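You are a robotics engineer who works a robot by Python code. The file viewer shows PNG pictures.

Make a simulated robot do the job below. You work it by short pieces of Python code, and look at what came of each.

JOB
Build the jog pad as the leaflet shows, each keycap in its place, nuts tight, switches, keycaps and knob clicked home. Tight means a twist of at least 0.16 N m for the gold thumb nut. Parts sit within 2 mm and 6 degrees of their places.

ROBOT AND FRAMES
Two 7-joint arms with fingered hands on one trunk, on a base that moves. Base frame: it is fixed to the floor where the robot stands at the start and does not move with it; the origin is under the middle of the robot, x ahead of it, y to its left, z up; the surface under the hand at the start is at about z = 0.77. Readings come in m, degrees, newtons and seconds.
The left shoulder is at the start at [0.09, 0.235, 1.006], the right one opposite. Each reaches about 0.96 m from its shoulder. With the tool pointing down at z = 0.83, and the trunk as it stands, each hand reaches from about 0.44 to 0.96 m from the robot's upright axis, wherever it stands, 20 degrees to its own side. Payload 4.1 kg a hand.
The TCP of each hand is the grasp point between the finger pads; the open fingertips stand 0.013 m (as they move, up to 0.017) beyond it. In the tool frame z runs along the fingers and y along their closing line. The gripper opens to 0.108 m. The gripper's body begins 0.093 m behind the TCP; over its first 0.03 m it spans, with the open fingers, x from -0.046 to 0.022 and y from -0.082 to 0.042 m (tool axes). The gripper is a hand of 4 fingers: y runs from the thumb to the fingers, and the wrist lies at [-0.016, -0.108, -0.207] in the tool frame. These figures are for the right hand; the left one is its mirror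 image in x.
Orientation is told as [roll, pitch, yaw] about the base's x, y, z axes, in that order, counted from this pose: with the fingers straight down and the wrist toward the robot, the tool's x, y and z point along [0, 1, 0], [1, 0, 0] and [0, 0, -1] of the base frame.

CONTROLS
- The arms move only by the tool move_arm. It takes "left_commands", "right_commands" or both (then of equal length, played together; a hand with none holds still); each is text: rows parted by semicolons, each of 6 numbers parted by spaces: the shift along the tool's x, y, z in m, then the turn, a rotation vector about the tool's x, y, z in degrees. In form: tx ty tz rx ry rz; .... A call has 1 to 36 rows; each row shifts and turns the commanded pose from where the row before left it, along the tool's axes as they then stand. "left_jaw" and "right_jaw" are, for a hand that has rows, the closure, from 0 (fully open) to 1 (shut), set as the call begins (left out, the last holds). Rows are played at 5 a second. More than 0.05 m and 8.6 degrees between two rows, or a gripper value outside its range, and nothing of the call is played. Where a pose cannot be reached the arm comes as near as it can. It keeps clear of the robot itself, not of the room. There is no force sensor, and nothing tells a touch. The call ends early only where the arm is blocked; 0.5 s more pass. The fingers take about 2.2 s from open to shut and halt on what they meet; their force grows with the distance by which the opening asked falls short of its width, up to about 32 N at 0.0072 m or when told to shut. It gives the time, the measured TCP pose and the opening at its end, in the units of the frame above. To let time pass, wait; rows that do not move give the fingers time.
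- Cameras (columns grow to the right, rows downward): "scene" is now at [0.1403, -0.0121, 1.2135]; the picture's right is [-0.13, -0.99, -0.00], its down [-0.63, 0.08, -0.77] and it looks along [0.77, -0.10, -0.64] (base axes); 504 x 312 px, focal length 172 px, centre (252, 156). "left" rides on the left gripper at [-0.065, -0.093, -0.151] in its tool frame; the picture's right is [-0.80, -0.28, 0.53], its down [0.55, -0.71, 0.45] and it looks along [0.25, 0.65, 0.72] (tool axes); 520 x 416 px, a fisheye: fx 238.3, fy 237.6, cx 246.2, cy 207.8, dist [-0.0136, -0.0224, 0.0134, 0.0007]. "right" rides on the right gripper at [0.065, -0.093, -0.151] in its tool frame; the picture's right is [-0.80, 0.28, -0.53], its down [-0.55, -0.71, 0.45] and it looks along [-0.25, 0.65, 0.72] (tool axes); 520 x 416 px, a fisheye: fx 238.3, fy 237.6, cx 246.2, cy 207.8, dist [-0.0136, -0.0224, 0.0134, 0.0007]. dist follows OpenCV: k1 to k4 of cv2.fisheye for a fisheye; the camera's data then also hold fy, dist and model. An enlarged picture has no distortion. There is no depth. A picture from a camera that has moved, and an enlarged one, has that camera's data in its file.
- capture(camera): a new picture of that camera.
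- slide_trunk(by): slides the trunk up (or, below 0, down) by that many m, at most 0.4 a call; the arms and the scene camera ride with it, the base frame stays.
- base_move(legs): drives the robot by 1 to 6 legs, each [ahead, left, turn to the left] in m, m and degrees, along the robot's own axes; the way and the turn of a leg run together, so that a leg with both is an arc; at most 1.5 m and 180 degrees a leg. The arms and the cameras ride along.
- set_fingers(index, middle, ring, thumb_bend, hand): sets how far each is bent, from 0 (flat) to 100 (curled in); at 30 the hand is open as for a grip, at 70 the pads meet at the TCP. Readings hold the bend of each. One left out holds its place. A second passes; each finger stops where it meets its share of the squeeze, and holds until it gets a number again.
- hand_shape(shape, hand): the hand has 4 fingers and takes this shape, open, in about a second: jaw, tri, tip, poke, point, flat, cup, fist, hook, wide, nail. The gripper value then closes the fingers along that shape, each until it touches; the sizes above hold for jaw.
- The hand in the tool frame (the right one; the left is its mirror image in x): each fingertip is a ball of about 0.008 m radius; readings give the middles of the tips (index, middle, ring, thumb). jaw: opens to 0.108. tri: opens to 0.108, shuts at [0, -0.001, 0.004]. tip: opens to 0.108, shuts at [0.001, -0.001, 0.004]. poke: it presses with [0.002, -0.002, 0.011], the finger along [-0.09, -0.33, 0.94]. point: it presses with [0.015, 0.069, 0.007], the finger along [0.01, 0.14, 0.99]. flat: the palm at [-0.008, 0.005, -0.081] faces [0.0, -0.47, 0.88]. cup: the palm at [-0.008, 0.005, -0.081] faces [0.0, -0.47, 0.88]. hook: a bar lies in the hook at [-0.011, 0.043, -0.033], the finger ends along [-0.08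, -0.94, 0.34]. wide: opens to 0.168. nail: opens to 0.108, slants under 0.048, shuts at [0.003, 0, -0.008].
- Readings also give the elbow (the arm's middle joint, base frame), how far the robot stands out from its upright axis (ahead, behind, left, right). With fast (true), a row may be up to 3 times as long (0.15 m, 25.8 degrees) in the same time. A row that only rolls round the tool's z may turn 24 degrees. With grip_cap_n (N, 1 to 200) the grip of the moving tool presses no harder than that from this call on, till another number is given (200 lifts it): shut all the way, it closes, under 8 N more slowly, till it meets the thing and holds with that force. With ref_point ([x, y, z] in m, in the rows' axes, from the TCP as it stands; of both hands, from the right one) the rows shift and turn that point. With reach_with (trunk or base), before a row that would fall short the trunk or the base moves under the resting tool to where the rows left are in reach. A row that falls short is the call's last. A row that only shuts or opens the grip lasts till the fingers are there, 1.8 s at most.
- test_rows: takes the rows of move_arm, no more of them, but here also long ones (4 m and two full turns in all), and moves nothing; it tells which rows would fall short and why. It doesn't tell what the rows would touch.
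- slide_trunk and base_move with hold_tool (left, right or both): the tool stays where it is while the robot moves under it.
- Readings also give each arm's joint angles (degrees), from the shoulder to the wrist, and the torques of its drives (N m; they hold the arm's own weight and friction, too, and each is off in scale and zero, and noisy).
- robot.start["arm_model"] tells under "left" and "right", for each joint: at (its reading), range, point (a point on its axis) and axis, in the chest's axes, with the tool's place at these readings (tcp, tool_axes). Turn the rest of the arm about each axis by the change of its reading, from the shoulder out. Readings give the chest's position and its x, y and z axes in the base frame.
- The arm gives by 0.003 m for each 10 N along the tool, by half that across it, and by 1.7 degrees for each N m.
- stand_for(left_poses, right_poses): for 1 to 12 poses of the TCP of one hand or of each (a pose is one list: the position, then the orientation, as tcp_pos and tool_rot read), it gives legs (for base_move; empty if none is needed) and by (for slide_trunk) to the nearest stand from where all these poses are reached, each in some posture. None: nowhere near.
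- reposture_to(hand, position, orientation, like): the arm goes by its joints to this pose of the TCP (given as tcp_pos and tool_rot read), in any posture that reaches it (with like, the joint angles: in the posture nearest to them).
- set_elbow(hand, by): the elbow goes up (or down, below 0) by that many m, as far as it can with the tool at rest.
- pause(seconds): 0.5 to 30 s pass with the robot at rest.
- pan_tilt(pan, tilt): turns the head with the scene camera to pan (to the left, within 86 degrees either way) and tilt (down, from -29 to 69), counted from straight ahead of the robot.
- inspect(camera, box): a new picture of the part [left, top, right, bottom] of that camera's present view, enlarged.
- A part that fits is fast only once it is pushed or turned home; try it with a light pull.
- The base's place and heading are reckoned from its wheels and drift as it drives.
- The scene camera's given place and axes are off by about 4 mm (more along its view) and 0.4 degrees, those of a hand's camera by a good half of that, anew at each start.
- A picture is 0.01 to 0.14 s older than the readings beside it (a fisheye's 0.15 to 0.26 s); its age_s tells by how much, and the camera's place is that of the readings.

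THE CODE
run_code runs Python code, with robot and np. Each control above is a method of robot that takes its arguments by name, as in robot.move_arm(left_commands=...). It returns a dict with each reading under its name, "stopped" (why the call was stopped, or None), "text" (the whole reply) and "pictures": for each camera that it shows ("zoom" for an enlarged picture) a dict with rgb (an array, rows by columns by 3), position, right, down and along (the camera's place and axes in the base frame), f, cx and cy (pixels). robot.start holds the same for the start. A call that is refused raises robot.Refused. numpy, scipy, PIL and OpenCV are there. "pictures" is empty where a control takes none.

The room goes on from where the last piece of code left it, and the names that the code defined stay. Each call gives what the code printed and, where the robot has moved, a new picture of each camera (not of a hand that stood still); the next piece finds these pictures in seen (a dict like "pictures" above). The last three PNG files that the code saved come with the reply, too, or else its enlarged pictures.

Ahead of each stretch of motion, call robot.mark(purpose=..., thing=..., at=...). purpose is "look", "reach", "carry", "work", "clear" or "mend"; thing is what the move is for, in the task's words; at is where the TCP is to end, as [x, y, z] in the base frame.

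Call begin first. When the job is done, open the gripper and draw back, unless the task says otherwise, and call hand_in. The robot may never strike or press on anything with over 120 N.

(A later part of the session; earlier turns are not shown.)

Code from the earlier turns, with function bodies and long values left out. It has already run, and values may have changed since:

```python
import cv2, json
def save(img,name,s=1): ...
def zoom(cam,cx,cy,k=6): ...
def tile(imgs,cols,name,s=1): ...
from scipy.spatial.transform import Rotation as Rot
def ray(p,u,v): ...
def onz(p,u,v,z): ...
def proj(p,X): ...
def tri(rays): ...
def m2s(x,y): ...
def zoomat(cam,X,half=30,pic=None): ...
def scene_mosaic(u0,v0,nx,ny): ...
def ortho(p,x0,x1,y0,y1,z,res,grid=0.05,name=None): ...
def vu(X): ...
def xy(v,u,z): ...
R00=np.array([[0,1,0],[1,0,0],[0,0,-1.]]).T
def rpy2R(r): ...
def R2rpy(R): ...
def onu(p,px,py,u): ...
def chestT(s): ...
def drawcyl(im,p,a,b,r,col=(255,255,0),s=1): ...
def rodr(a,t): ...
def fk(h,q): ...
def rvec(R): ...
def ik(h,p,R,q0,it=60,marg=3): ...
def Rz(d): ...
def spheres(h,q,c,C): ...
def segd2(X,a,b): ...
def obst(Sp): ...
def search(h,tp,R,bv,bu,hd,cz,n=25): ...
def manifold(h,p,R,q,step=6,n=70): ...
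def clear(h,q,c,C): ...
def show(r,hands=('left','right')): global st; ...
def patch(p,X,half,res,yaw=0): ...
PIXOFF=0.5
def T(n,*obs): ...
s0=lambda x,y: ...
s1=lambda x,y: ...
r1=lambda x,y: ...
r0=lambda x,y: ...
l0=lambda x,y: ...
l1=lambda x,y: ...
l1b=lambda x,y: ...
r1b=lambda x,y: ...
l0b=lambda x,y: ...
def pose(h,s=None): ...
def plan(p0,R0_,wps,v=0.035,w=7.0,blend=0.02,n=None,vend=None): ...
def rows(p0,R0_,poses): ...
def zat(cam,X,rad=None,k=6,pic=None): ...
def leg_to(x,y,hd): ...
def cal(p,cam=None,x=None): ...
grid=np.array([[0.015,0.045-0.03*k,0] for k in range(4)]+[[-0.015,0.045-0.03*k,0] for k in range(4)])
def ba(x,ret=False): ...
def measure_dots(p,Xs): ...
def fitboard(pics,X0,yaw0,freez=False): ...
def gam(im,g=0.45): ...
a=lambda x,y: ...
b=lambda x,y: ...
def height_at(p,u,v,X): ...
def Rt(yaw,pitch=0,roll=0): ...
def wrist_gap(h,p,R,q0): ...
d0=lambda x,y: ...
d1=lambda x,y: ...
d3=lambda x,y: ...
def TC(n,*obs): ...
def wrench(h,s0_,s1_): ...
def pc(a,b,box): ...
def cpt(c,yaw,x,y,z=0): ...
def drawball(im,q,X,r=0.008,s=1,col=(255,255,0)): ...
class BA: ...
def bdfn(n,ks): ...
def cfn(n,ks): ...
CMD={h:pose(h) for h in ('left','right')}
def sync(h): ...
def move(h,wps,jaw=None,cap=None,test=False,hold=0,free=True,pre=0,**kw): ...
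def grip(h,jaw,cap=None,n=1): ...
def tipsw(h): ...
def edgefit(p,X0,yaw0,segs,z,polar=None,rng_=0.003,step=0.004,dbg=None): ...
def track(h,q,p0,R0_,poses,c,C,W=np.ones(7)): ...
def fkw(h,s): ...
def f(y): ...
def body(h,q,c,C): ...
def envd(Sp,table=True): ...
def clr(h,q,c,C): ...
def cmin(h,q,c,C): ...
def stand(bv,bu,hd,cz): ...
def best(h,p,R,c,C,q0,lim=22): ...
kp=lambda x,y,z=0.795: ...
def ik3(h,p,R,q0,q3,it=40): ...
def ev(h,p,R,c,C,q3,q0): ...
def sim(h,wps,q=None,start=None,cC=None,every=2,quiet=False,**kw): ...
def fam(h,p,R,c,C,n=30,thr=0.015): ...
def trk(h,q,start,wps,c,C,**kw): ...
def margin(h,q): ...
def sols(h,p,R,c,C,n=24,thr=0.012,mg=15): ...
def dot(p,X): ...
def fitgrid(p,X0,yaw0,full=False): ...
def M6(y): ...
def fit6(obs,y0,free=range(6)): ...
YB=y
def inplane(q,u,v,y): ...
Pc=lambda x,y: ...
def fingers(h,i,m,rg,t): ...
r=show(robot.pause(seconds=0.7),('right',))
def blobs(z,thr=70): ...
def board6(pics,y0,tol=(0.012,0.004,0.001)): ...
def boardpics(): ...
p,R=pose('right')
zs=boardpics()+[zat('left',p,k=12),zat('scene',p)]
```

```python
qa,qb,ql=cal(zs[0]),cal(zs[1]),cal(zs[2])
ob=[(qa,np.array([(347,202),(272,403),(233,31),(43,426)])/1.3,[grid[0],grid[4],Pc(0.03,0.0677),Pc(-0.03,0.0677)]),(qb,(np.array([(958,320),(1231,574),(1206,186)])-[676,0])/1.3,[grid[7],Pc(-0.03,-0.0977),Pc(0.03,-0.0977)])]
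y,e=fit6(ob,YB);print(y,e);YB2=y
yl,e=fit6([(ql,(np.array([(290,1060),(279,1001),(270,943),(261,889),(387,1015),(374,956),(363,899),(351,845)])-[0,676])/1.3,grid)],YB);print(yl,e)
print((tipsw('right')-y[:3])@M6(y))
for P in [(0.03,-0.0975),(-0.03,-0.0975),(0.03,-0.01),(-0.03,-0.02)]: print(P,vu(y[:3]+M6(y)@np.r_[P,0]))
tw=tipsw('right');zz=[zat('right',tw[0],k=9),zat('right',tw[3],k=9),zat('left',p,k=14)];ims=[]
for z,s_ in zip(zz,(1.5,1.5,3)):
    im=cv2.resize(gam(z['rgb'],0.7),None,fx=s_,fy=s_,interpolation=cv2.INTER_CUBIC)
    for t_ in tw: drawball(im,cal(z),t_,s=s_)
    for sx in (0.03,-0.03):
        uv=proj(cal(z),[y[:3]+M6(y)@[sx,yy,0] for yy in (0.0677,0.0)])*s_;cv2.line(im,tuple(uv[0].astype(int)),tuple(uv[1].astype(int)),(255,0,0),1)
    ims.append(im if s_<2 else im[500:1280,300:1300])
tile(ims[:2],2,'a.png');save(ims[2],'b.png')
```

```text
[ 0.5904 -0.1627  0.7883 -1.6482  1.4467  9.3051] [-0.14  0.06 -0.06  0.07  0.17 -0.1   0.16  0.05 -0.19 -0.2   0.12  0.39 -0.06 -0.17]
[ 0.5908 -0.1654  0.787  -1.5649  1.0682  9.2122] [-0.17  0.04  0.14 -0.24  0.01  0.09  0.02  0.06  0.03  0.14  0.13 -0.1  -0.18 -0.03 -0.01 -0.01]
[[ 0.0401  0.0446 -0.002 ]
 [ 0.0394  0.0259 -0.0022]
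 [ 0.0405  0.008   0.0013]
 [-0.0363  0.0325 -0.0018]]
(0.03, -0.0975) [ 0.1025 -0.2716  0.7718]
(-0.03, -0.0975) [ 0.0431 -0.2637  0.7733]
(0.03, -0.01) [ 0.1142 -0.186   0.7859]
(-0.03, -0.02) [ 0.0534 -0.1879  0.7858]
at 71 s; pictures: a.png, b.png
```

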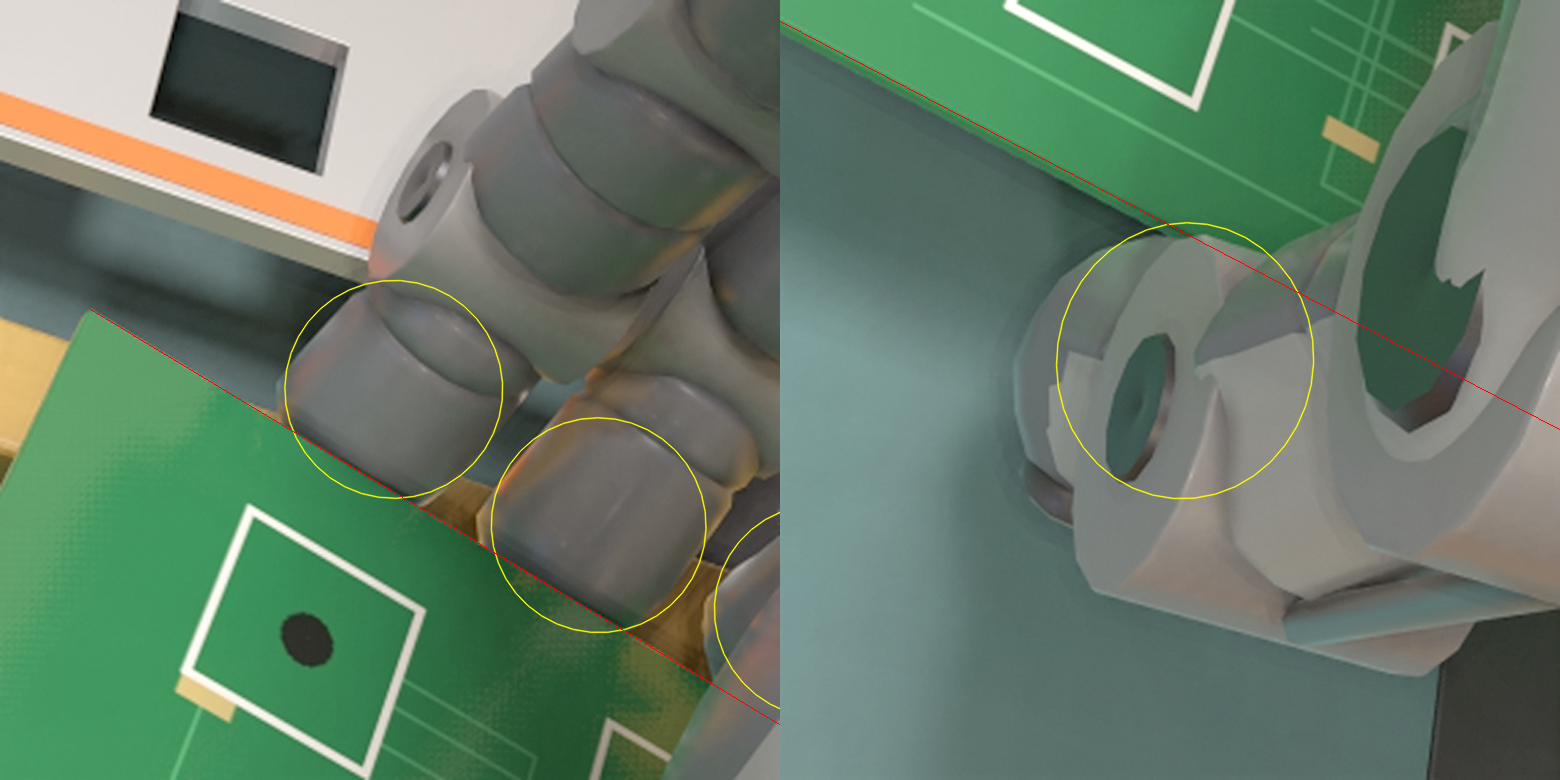

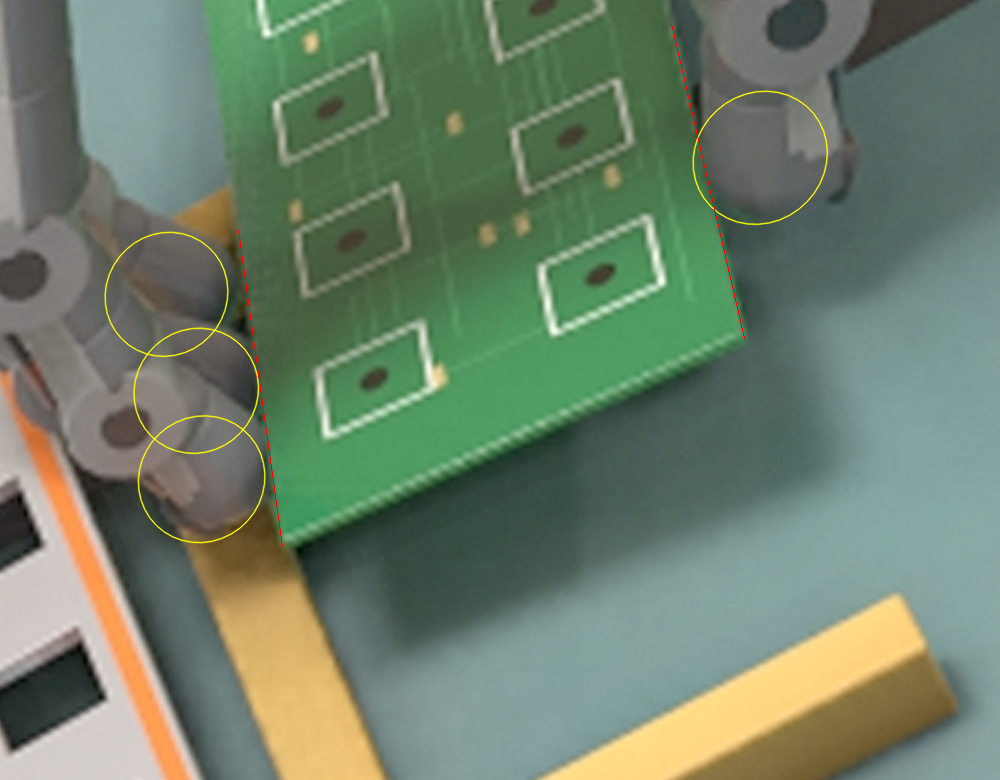

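```python
YB=YB2.copy();Mb=M6(YB)
RG=Mb@Rt(0,-0.8,6.5);gc=YB[:3]+Mb@np.array([0.0005,0.024,0.0002]);tcp=gc-RG@np.array([-0.010,0.0018,0.0037])
print(tcp-pose('right')[0])
r=move('right',[(tcp,RG)],n=2);print((tipsw('right')-YB[:3])@Mb)
r=fingers('right',47.3,47,48,50.7)
def boardnow(y0):
    zs=boardpics();B_=[blobs(z) for z in zs];y,n_,e=board6(zs,y0);print('board',y,n_);p,R=pose('right')
    print((tipsw('right')-y[:3])@M6(y));return y,zs
y,zs=boardnow(YB);p,R=pose('right')
tile([gam(z['rgb'],0.7) for z in zs+[zat('left',p,k=12)]],3,'a.png',1.15)
```

```text
[-0.0011 -0.0027  0.0026]
t 71.7 stopped None base [0.0342, 0.2104, 6.0] chest [0.0415, 0.2145, 1.3938]
right [0.5899, -0.1301, 0.7969] vu [ 0.0886 -0.1399  0.7969] [15.6, 0.4, -1.8] w 0.0612 q [67.4, 2.6, 136.9, 84.1, -22.9, -72.7, -97.2]
  rows 2 err mm [-0.3  0.3 -1.8] deg [-0.21 -0.25 -0.02] [46.0, 46.0, 46.0, 49.0]
[[ 0.0387  0.0427 -0.0005]
 [ 0.0381  0.0241 -0.0015]
 [ 0.0393  0.006   0.0012]
 [-0.0377  0.0301 -0.0007]]
t 72.9 stopped None base [0.0342, 0.2104, 6.0] chest [0.0415, 0.2146, 1.3938]
right [0.59, -0.1299, 0.7969] vu [ 0.0887 -0.1397  0.7969] [15.6, 0.4, -1.8] w 0.0599 q [67.4, 2.6, 136.9, 84.1, -22.9, -72.7, -97.2]
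   [46.0, 46.0, 48.0, 49.0] [[0.0092, 0.0389, 0.005], [-0.01, 0.0393, 0.0034], [-0.0286, 0.0387, 0.0003], [-0.003, -0.0347, 0.0025]]
board [ 0.5895 -0.1652  0.7905 -2.9025 -0.0163 10.0972] [2, 1]
[[ 0.0374  0.0461 -0.0044]
 [ 0.0381  0.0269 -0.0047]
 [ 0.0379  0.0081 -0.0034]
 [-0.0359  0.0325 -0.0023]]
at 73 s; pictures: scene, a.png
```

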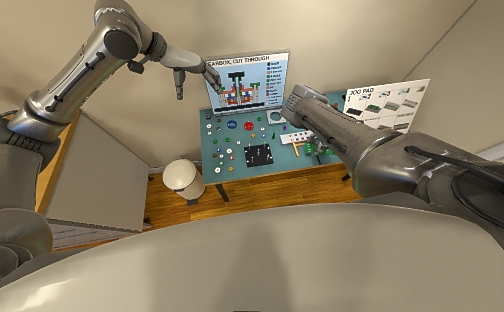

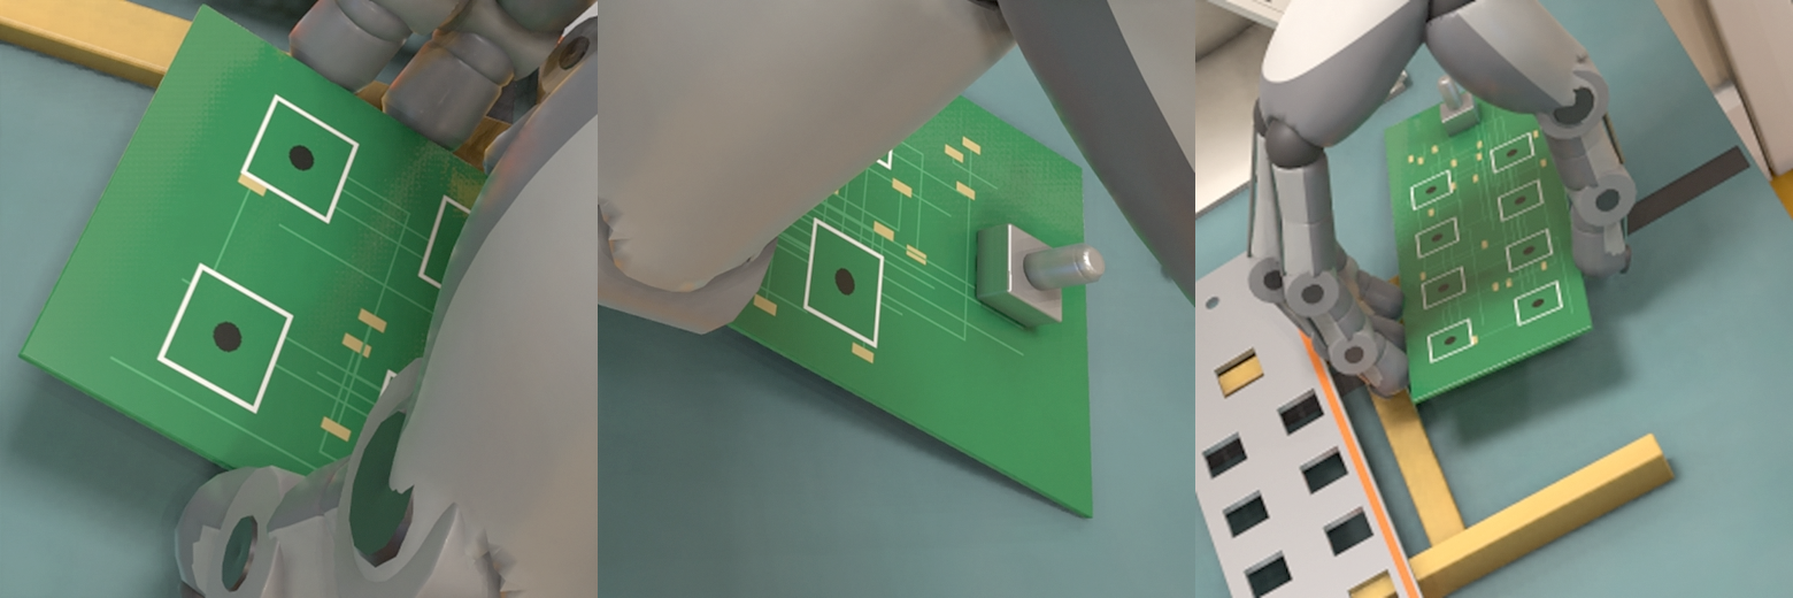

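```python
r=fingers('right',42,42,42,43)
r=move('right',[(CMD['right'][0]+Mb[:,2]*0.02,None),(CMD['right'][0]+Mb[:,2]*0.024+Mb[:,1]*-0.028,None)],n=5,blend=0.008)
r=fingers('right',None,96,None,None);r=show(robot.pause(seconds=1.6),('right',));print(r['right_bend'],r['right_fingertips'])
zs=boardpics()+[zat('right',YB[:3]+Mb@[0,0.02,0],0.055)]
y,n_,e=board6(zs,YB);print(y,n_,e);YB=y;Mb=M6(y);print((tipsw('right')-y[:3])@Mb)
for n_,P in dict(railL=xy(0.118,-0.177,0.784),railR=xy(0.118,-0.187,0.784)).items(): print(n_,(P-y[:3])@Mb)
p,R=pose('right')
tile([gam(z['rgb'],0.7) for z in [zs[2],zs[1],zat('left',p,k=12)]],3,'a.png',1.15)
```

```text
t 73.8 stopped None base [0.0342, 0.2104, 6.0] chest [0.0415, 0.2146, 1.3938]
right [0.5899, -0.1299, 0.7969] vu [ 0.0886 -0.1397  0.7969] [15.6, 0.4, -1.8] w 0.0759 q [67.4, 2.6, 136.9, 84.1, -22.9, -72.7, -97.2]
   [42.0, 42.0, 42.0, 41.0] [[0.0095, 0.0446, 0.0035], [-0.0098, 0.0448, 0.0034], [-0.0283, 0.0463, 0.0004], [-0.005, -0.0446, 0.0032]]
t 75.2 stopped None base [0.0342, 0.2104, 6.0] chest [0.0396, 0.2141, 1.3922]
right [0.59, -0.1625, 0.8176] vu [ 0.0854 -0.1721  0.8176] [15.7, 0.4, -1.8] w 0.076 q [67.6, 5.8, 135.3, 84.5, -25.4, -75.8, -96.5]
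  rows 5 err mm [ 0.5 -0.9  1.5] deg [ 0.1 -0.  -0. ] [42.0, 42.0, 42.0, 41.0]
t 76.5 stopped None base [0.0342, 0.2104, 6.0] chest [0.0397, 0.2139, 1.3922]
right [0.5903, -0.1622, 0.8177] vu [ 0.0857 -0.1718  0.8177] [15.6, 0.4, -1.8] w 0.0758 q [67.7, 5.7, 135.4, 84.6, -25.3, -75.7, -96.5]
   [42.0, 55.0, 42.0, 42.0] [[0.0095, 0.0446, 0.0035], [-0.0109, 0.0286, 0.0019], [-0.0283, 0.0463, 0.0004], [-0.0046, -0.0432, 0.0027]]
t 78.1 stopped None base [0.0342, 0.2104, 6.0] chest [0.0397, 0.2139, 1.3922]
right [0.5902, -0.1623, 0.8176] vu [ 0.0856 -0.1719  0.8176] [15.6, 0.4, -1.8] w 0.0754 q [67.7, 5.7, 135.4, 84.6, -25.3, -75.7, -96.5]
[42.0, 73.0, 42.0, 43.0] [[0.0095, 0.0446, 0.0035], [-0.0112, 0.0074, -0.0058], [-0.0283, 0.0463, 0.0004], [-0.0046, -0.0432, 0.0027]]
[ 0.5883 -0.1663  0.7879 -3.0261  1.4261  8.8521] [4, 1, 5] 0.04
[[ 0.0453  0.0196  0.027 ]
 [ 0.0086 -0.003   0.0333]
 [ 0.048  -0.0183  0.0257]
 [-0.0421  0.0034  0.0249]]
railL [ 0.0346  0.0036 -0.0036]
railR [ 0.0361 -0.0062 -0.0021]
at 78 s; pictures: scene, right, a.png
```

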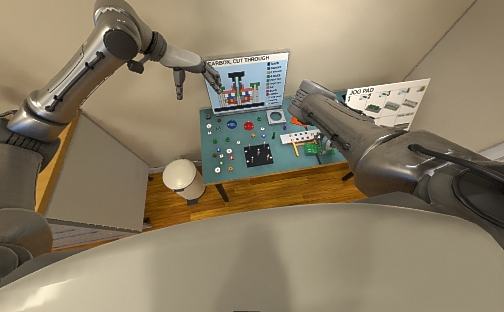

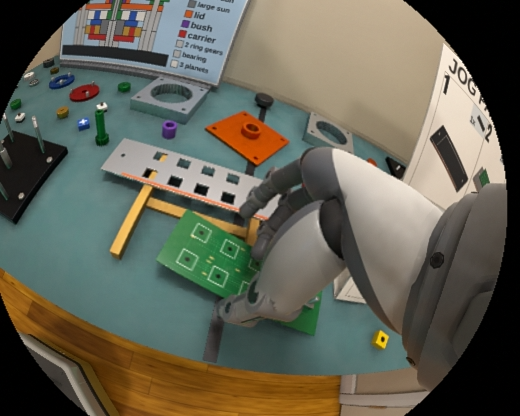

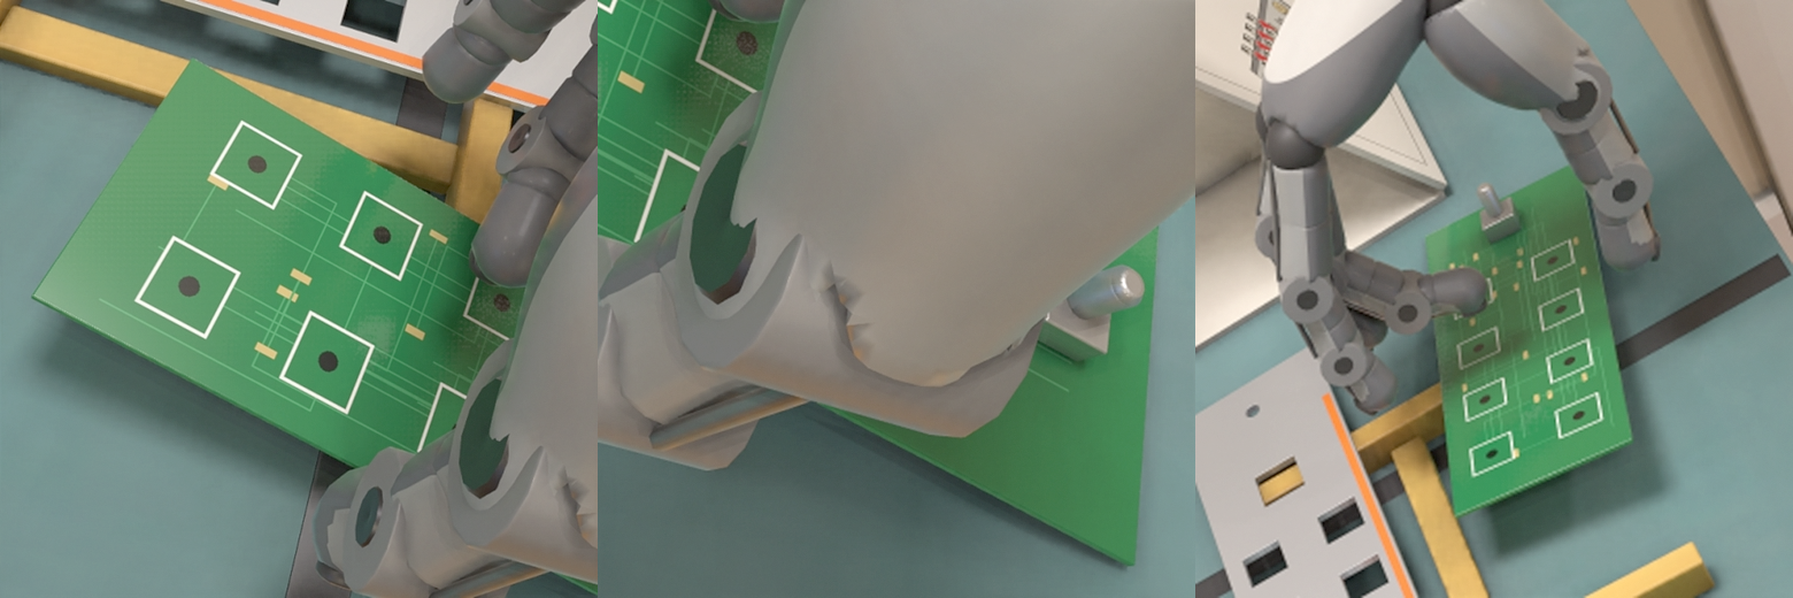

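```python
RG=Mb@Rt(0,-0.3,5.5);mid_t=np.array([-0.0068,0.0012,0.0025])
tcp=YB[:3]+Mb@np.array([0.0,0.0005,0.0005])-RG@mid_t
r=move('right',[(tcp,RG)],n=5,pre=3);print(r['right_fingertips'])
y,zs=boardnow(YB);print((tipsw('right')-YB[:3])@Mb);p,R=pose('right')
tile([gam(z['rgb'],0.7) for z in zs+[zat('left',p,k=12)]],3,'a.png',1.15)
```

```text
t 80.2 stopped None base [0.0342, 0.2104, 6.0] chest [0.0397, 0.2139, 1.3922]
right [0.5877, -0.1597, 0.7923] vu [ 0.0834 -0.1691  0.7923] [14.5, 1.1, -3.0] w 0.0754 q [65.5, 4.6, 135.4, 81.9, -23.3, -71.7, -95.9]
  rows 8 err mm [ 0.2  0.2 -0.3] deg [ 0.15 -0.04  0.07] [42.0, 83.0, 42.0, 44.0]
[[0.0095, 0.0446, 0.0035], [-0.0108, -0.0152, -0.0251], [-0.0283, 0.0463, 0.0004], [-0.0046, -0.0432, 0.0027]]
board [ 0.5898 -0.1652  0.7887 -3.0385  1.3101  9.0171] [4]
[[ 0.0421  0.0157  0.0002]
 [-0.0178 -0.0073  0.0265]
 [ 0.0439 -0.0222 -0.0003]
 [-0.0457  0.0015 -0.0007]]
[[ 0.0436  0.0171  0.001 ]
 [-0.0164 -0.006   0.0271]
 [ 0.0453 -0.0209  0.0004]
 [-0.0442  0.0028 -0.0001]]
at 80 s; pictures: scene, right, a.png
```

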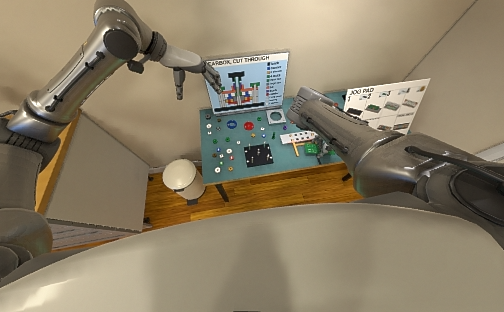

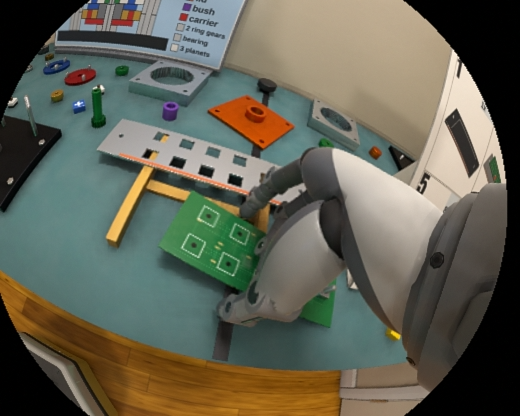

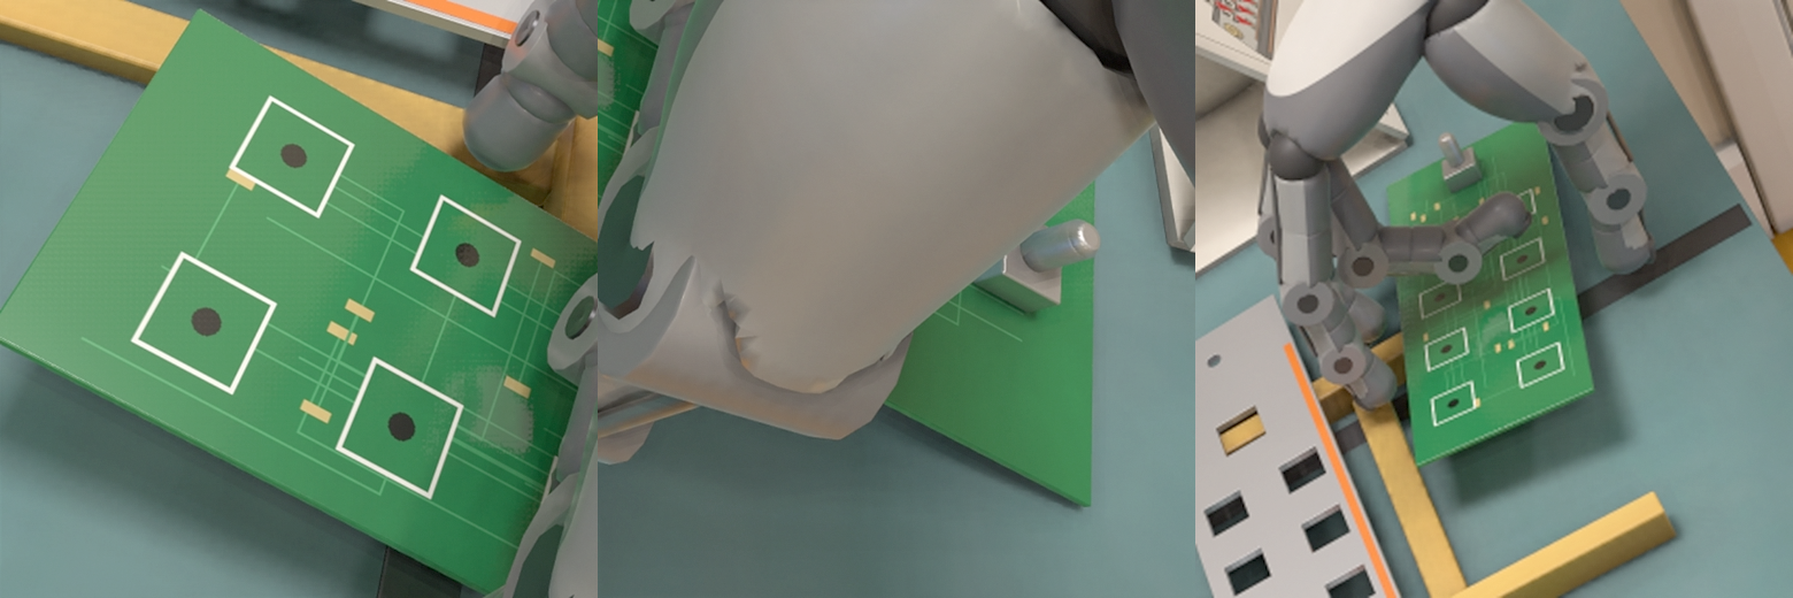

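```python
YB=y.copy();Mb=M6(YB)
r=move('right',[(CMD['right'][0]+Mb[:,2]*0.0012,None)],n=1)
def rel(y,h='right'):
    p,R=pose(h);M=M6(y);return R.T@(y[:3]-p),Rot.from_matrix(R.T@M@R00).as_rotvec(degrees=True)
y,zs=boardnow(YB);print(rel(y))
r=fingers('right',47,None,47.5,50.3)
y,zs=boardnow(y);print(rel(y));p,R=pose('right')
tile([gam(z['rgb'],0.7) for z in zs+[zat('left',p,k=12)]],3,'a.png',1.15)
```

```text
t 80.9 stopped None base [0.0342, 0.2104, 6.0] chest [0.0396, 0.2139, 1.3922]
right [0.5866, -0.1592, 0.7935] vu [ 0.0824 -0.1685  0.7935] [14.4, 1.1, -3.0] w 0.0754 q [65.6, 4.5, 135.4, 82.1, -23.4, -71.8, -95.9]
  rows 1 err mm [-1.1  0.7  0. ] deg [-0.1   0.01  0.  ] [42.0, 87.0, 42.0, 44.0]
board [ 0.5936 -0.1652  0.7817  0.0268 -1.4499 15.4482] [2]
[[ 0.0383  0.0156  0.005 ]
 [-0.0263 -0.0007  0.0426]
 [ 0.0378 -0.0222  0.0088]
 [-0.0501  0.007   0.0086]]
(array([-0.0083,  0.0075,  0.0099]), array([-1.6837,  1.0571, -3.5815]))
t 82.2 stopped None base [0.0342, 0.2104, 6.0] chest [0.0397, 0.2139, 1.3922]
right [0.5866, -0.1592, 0.7935] vu [ 0.0824 -0.1685  0.7935] [14.4, 1.1, -3.0] w 0.062 q [65.6, 4.5, 135.4, 82.1, -23.4, -71.8, -95.9]
   [47.0, 89.0, 47.0, 50.0] [[0.0092, 0.0388, 0.0044], [-0.0116, -0.0204, -0.038], [-0.0281, 0.039, -0.0001], [-0.0034, -0.0366, 0.0036]]
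board [ 0.5876 -0.1662  0.7893 -1.6984  1.2124  9.0495] [4]
[[ 0.0377  0.0162 -0.0003]
 [-0.0222 -0.0072  0.0397]
 [ 0.0371 -0.0214  0.0007]
 [-0.0379  0.0053 -0.0011]]
(array([-0.0077,  0.0015,  0.0023]), array([ 0.3747, -5.3765, -1.2518]))
at 82 s; pictures: scene, right, a.png
```

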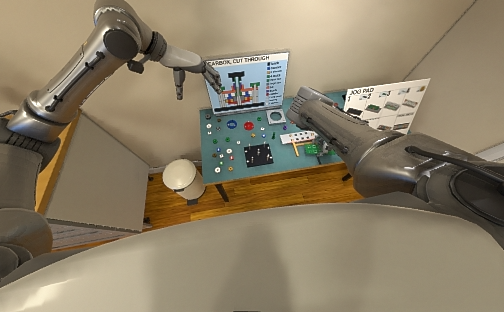

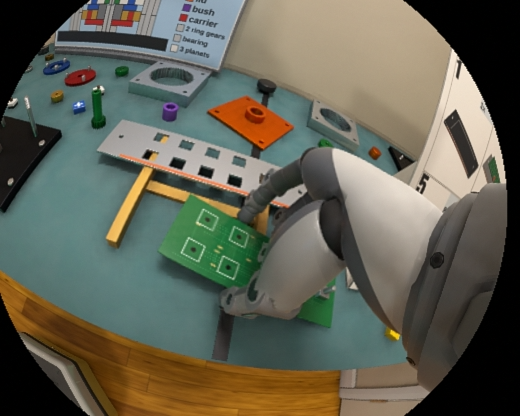

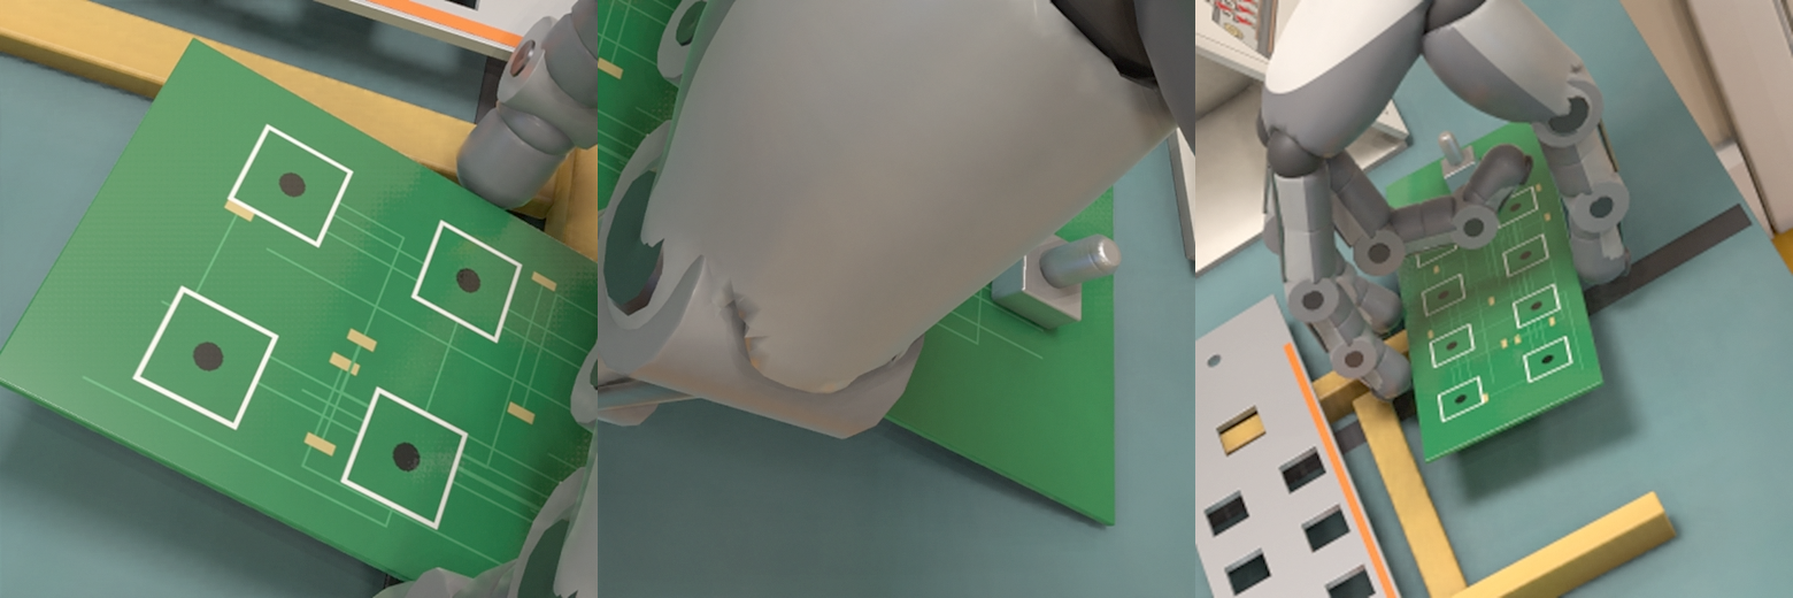

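```python
def patch6(p,X,M,half,res):
    n=int(round(half/res));g=(np.arange(-n,n+1))*res
    G=np.array(X)-g[:,None,None]*M[:,0]-g[None,:,None]*M[:,1]
    uv=proj(p,G.reshape(-1,3)).astype(np.float32)-np.float32(PIXOFF)
    return cv2.remap(p['rgb'],uv[:,0].reshape(G.shape[:2]),uv[:,1].reshape(G.shape[:2]),cv2.INTER_CUBIC),G
_T=np.zeros((91,91),np.float32);cv2.rectangle(_T,(10,10),(80,80),1,3);cv2.circle(_T,(45,45),10,-0.6,-1);_T=cv2.GaussianBlur(_T,(0,0),1.2)
def keymark(q,X,M,search=0.006):
    im,G=patch6(q,X,M,0.009+search,0.0002);g=im.astype(np.float32).mean(2);r=cv2.matchTemplate(g,_T,cv2.TM_CCOEFF_NORMED)
    i,j=np.unravel_index(r.argmax(),r.shape)
    if r[i,j]<0.62 or min(i,j)==0 or i==r.shape[0]-1 or j==r.shape[1]-1: return None
    di=0.5*(r[i-1,j]-r[i+1,j])/(r[i-1,j]-2*r[i,j]+r[i+1,j]);dj=0.5*(r[i,j-1]-r[i,j+1])/(r[i,j-1]-2*r[i,j]+r[i,j+1])
    return proj(q,G[i+45,j+45]-di*0.0002*M[:,0]-dj*0.0002*M[:,1])[0]
def board6(pics,y0,search=0.008):
    y=np.array(y0,float);Q=[cal(z) for z in pics]
    for s_ in (search,0.003,0.002):
        ob=[];M=M6(y)
        for q in Q:
            o={k:keymark(q,y[:3]+M@grid[k],M,s_) for k in range(8)};o={k:v for k,v in o.items() if v is not None}
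            if o: ob.append((q,np.array(list(o.values())),grid[list(o)]))
        n_=sum(len(o[1]) for o in ob)
        if n_<3: return y,n_,9
        y,e=fit6(ob,y)
    return y,n_,np.abs(e).max()
def held_board(y0):
    M=M6(y0);zs=[zat('right',y0[:3]+M@[0,0.028,0],0.042),zat('right',y0[:3]+M@[-0.005,-0.01,0],0.06)]
    y,n_,e=board6(zs,y0);print('board',y,n_,e,'rel',*rel(y));print((tipsw('right')[[0,2,3]]-y[:3])@M6(y));return y,zs
y,zs=held_board(y)
r=fingers('right',47.9,None,48.2,51)
y,zs=held_board(y);p,R=pose('right')
tile([gam(z['rgb'],0.7) for z in [zs[1],zat('left',p,k=12)]],2,'a.png',1.15)
```

```text
board [ 0.5877 -0.1662  0.7892 -1.691   1.158   9.0413] 8 0.03 rel [-0.0078  0.0015  0.0025] [ 0.3228 -5.3843 -1.2702]
[[ 0.0376  0.0162 -0.0002]
 [ 0.037  -0.0213  0.0008]
 [-0.038   0.0053 -0.0009]]
t 83.2 stopped None base [0.0342, 0.2104, 6.0] chest [0.0396, 0.2139, 1.3922]
right [0.5867, -0.1593, 0.7936] vu [ 0.0824 -0.1686  0.7936] [14.4, 1.1, -3.0] w 0.0598 q [65.6, 4.5, 135.4, 82.1, -23.3, -71.8, -95.9]
   [47.0, 90.0, 48.0, 53.0] [[0.0092, 0.0388, 0.0044], [-0.0104, -0.0182, -0.0418], [-0.0285, 0.0385, 0.0002], [-0.0025, -0.0352, 0.0022]]
board [ 0.5879 -0.1662  0.7892 -3.2785  1.404   8.9388] 8 0.04 rel [-0.0077  0.0017  0.0026] [ 0.2415 -5.4551  0.3343]
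[[ 0.037   0.0172 -0.    ]
 [ 0.0369 -0.0208  0.0005]
 [-0.0369  0.0049  0.0007]]
at 83 s; pictures: scene, a.png
```

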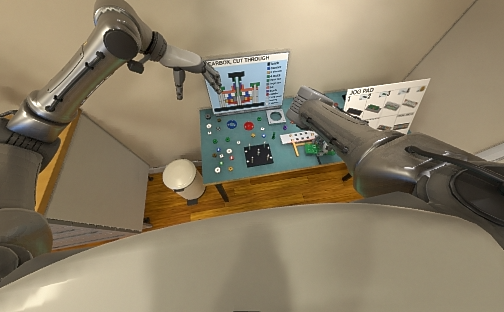

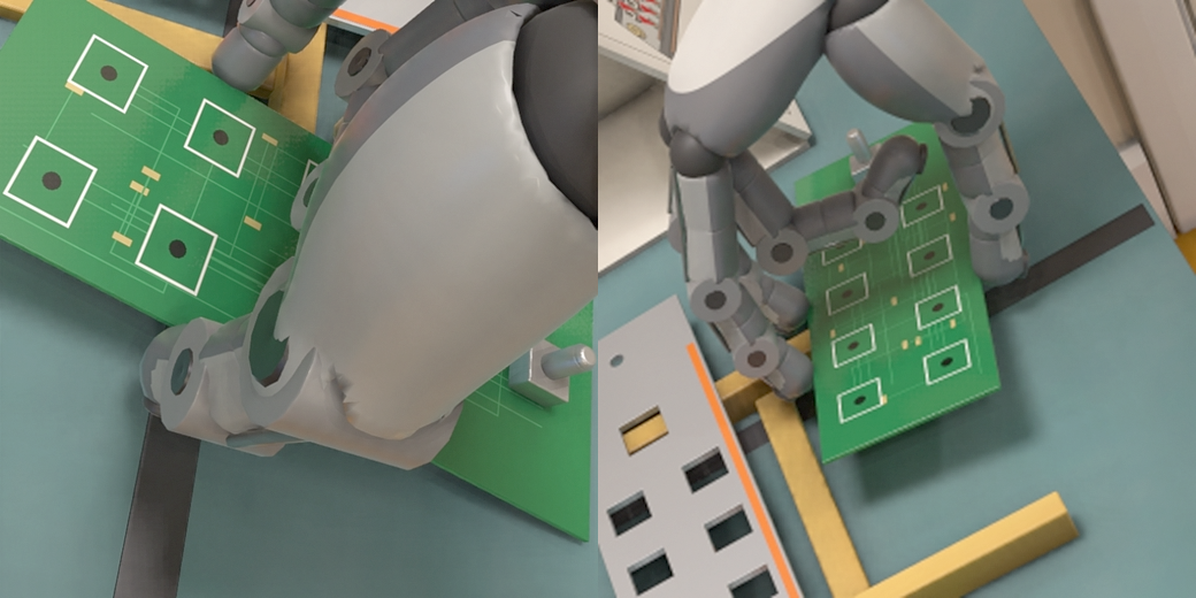

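```python
def carry_pose(y,h='right'):
    p,R=pose(h);return R.T@(y[:3]-p),R.T@M6(y)
def y_from(t,M):
    a=Rot.from_matrix(M).as_euler('ZYX',degrees=True);return np.r_[t,a]
def predict(H,h='right'):
    p,R=pose(h);return y_from(p+R@H[0],R@H[1])
H=carry_pose(y)
robot.mark(purpose='carry',thing='circuit board',at=list(kp(0,0,0.797)))
r=move('right',[(CMD['right'][0]+[0,0,0.012],None)],n=3,hold=2)
y,zs=held_board(predict(H));p,R=pose('right');print(r['right_fingertips'])
tile([gam(z['rgb'],0.7) for z in [zs[1],zat('left',p,k=12)]],2,'a.png',1.15)
```

```text
t 84.7 stopped None base [0.0342, 0.2104, 6.0] chest [0.04, 0.2132, 1.3929]
right [0.5888, -0.1586, 0.8052] vu [ 0.0846 -0.1681  0.8052] [14.5, 1.1, -3.0] w 0.058 q [67.1, 4.8, 135.9, 83.9, -24.4, -72.7, -96.3]
  rows 5 err mm [ 2.2  0.6 -0.3] deg [ 0.1  -0.01 -0.  ] [47.0, 92.0, 48.0, 55.0]
board [ 0.59   -0.1655  0.8008 -3.278   1.4045  9.0388] 0 9 rel [-0.0077  0.0017  0.0026] [ 0.2415 -5.4551  0.3343]
[[ 0.0362  0.0172  0.0006]
 [ 0.0369 -0.0208  0.0005]
 [-0.0356  0.0044  0.0002]]
[[0.0093, 0.038, 0.0038], [-0.0112, -0.0164, -0.0454], [-0.0285, 0.0385, 0.0002], [-0.0031, -0.0339, 0.0026]]
at 85 s; pictures: scene, right, a.png
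```

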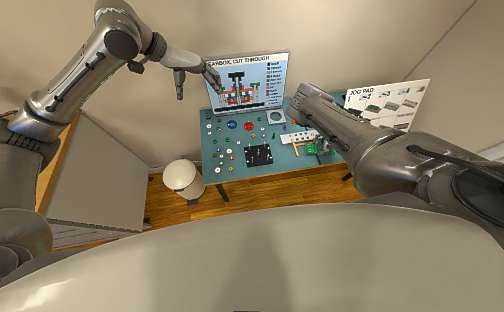

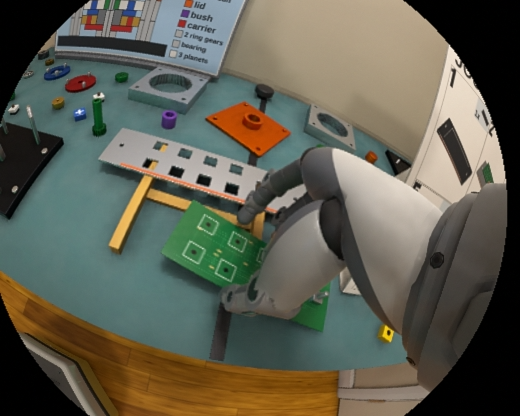

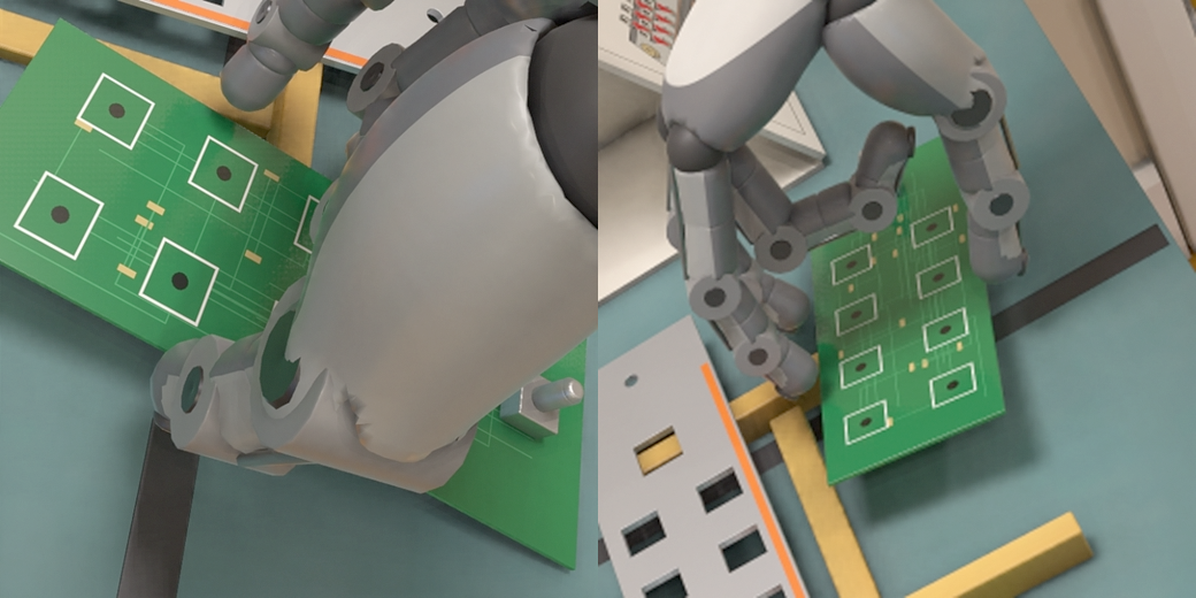

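```python
y,zs=held_board(YB+[-0.001,-0.001,0,0,0,0]);YB=y;Mb=M6(y)
robot.mark(purpose='mend',thing='circuit board, by its edges',at=list(YB[:3]))
r=fingers('right',43,None,43,45)
RG=Mb@Rt(0,-0.3,5.5);mid_t=np.array([-0.0068,0.0012,0.0027])
tcp=YB[:3]+Mb@np.array([0.0,0.0005,-0.0014])-RG@mid_t
r=move('right',[(tcp,RG)],n=3)
y,zs=held_board(YB);p,R=pose('right');print(r['right_fingertips'])
```

```text
board [ 0.5887 -0.1692  0.7886 -4.3245  1.5608  8.8071] 8 0.03 rel [-0.0144  0.0007  0.0134] [ 0.1839 -5.6619  1.3904]
[[ 0.0367  0.0235  0.012 ]
 [ 0.0381 -0.0144  0.0119]
 [-0.0349  0.0093  0.0117]]
t 86.0 stopped None base [0.0342, 0.2104, 6.0] chest [0.04, 0.2132, 1.3929]
right [0.5888, -0.1586, 0.8052] vu [ 0.0846 -0.1681  0.8052] [14.4, 1.2, -3.2] w 0.0719 q [67.1, 4.8, 135.9, 83.9, -24.4, -72.7, -96.3]
   [43.0, 94.0, 43.0, 47.0] [[0.0092, 0.0438, 0.0045], [-0.011, -0.0133, -0.0518], [-0.0294, 0.0454, 0.0001], [-0.0037, -0.0414, 0.0025]]
t 87.1 stopped None base [0.0342, 0.2104, 6.0] chest [0.04, 0.2131, 1.3929]
right [0.5858, -0.1651, 0.7931] vu [ 0.081  -0.1743  0.7931] [14.1, 1.4, -4.5] w 0.072 q [65.6, 4.9, 135.9, 82.1, -23.4, -70.8, -95.5]
  rows 3 err mm [-2.2 -2.6  1.5] deg [-0.19  0.15 -0.12] [43.0, 96.0, 43.0, 47.0]
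board [ 0.5897 -0.1666  0.7882 -4.5656  1.679   8.9656] 8 0.03 rel [-0.0023  0.0042  0.0044] [ 0.2603 -5.1326  0.1201]
[[ 0.0396  0.0116  0.0011]
 [ 0.0413 -0.0273  0.0021]
 [-0.0456 -0.0016  0.0016]]
[[0.0092, 0.0438, 0.0045], [-0.0111, -0.0123, -0.0549], [-0.0294, 0.0454, 0.0001], [-0.0037, -0.0414, 0.0025]]
at 87 s; pictures: scene, right, 417_zoom.png, 421_zoom.png, 423_zoom.png
```

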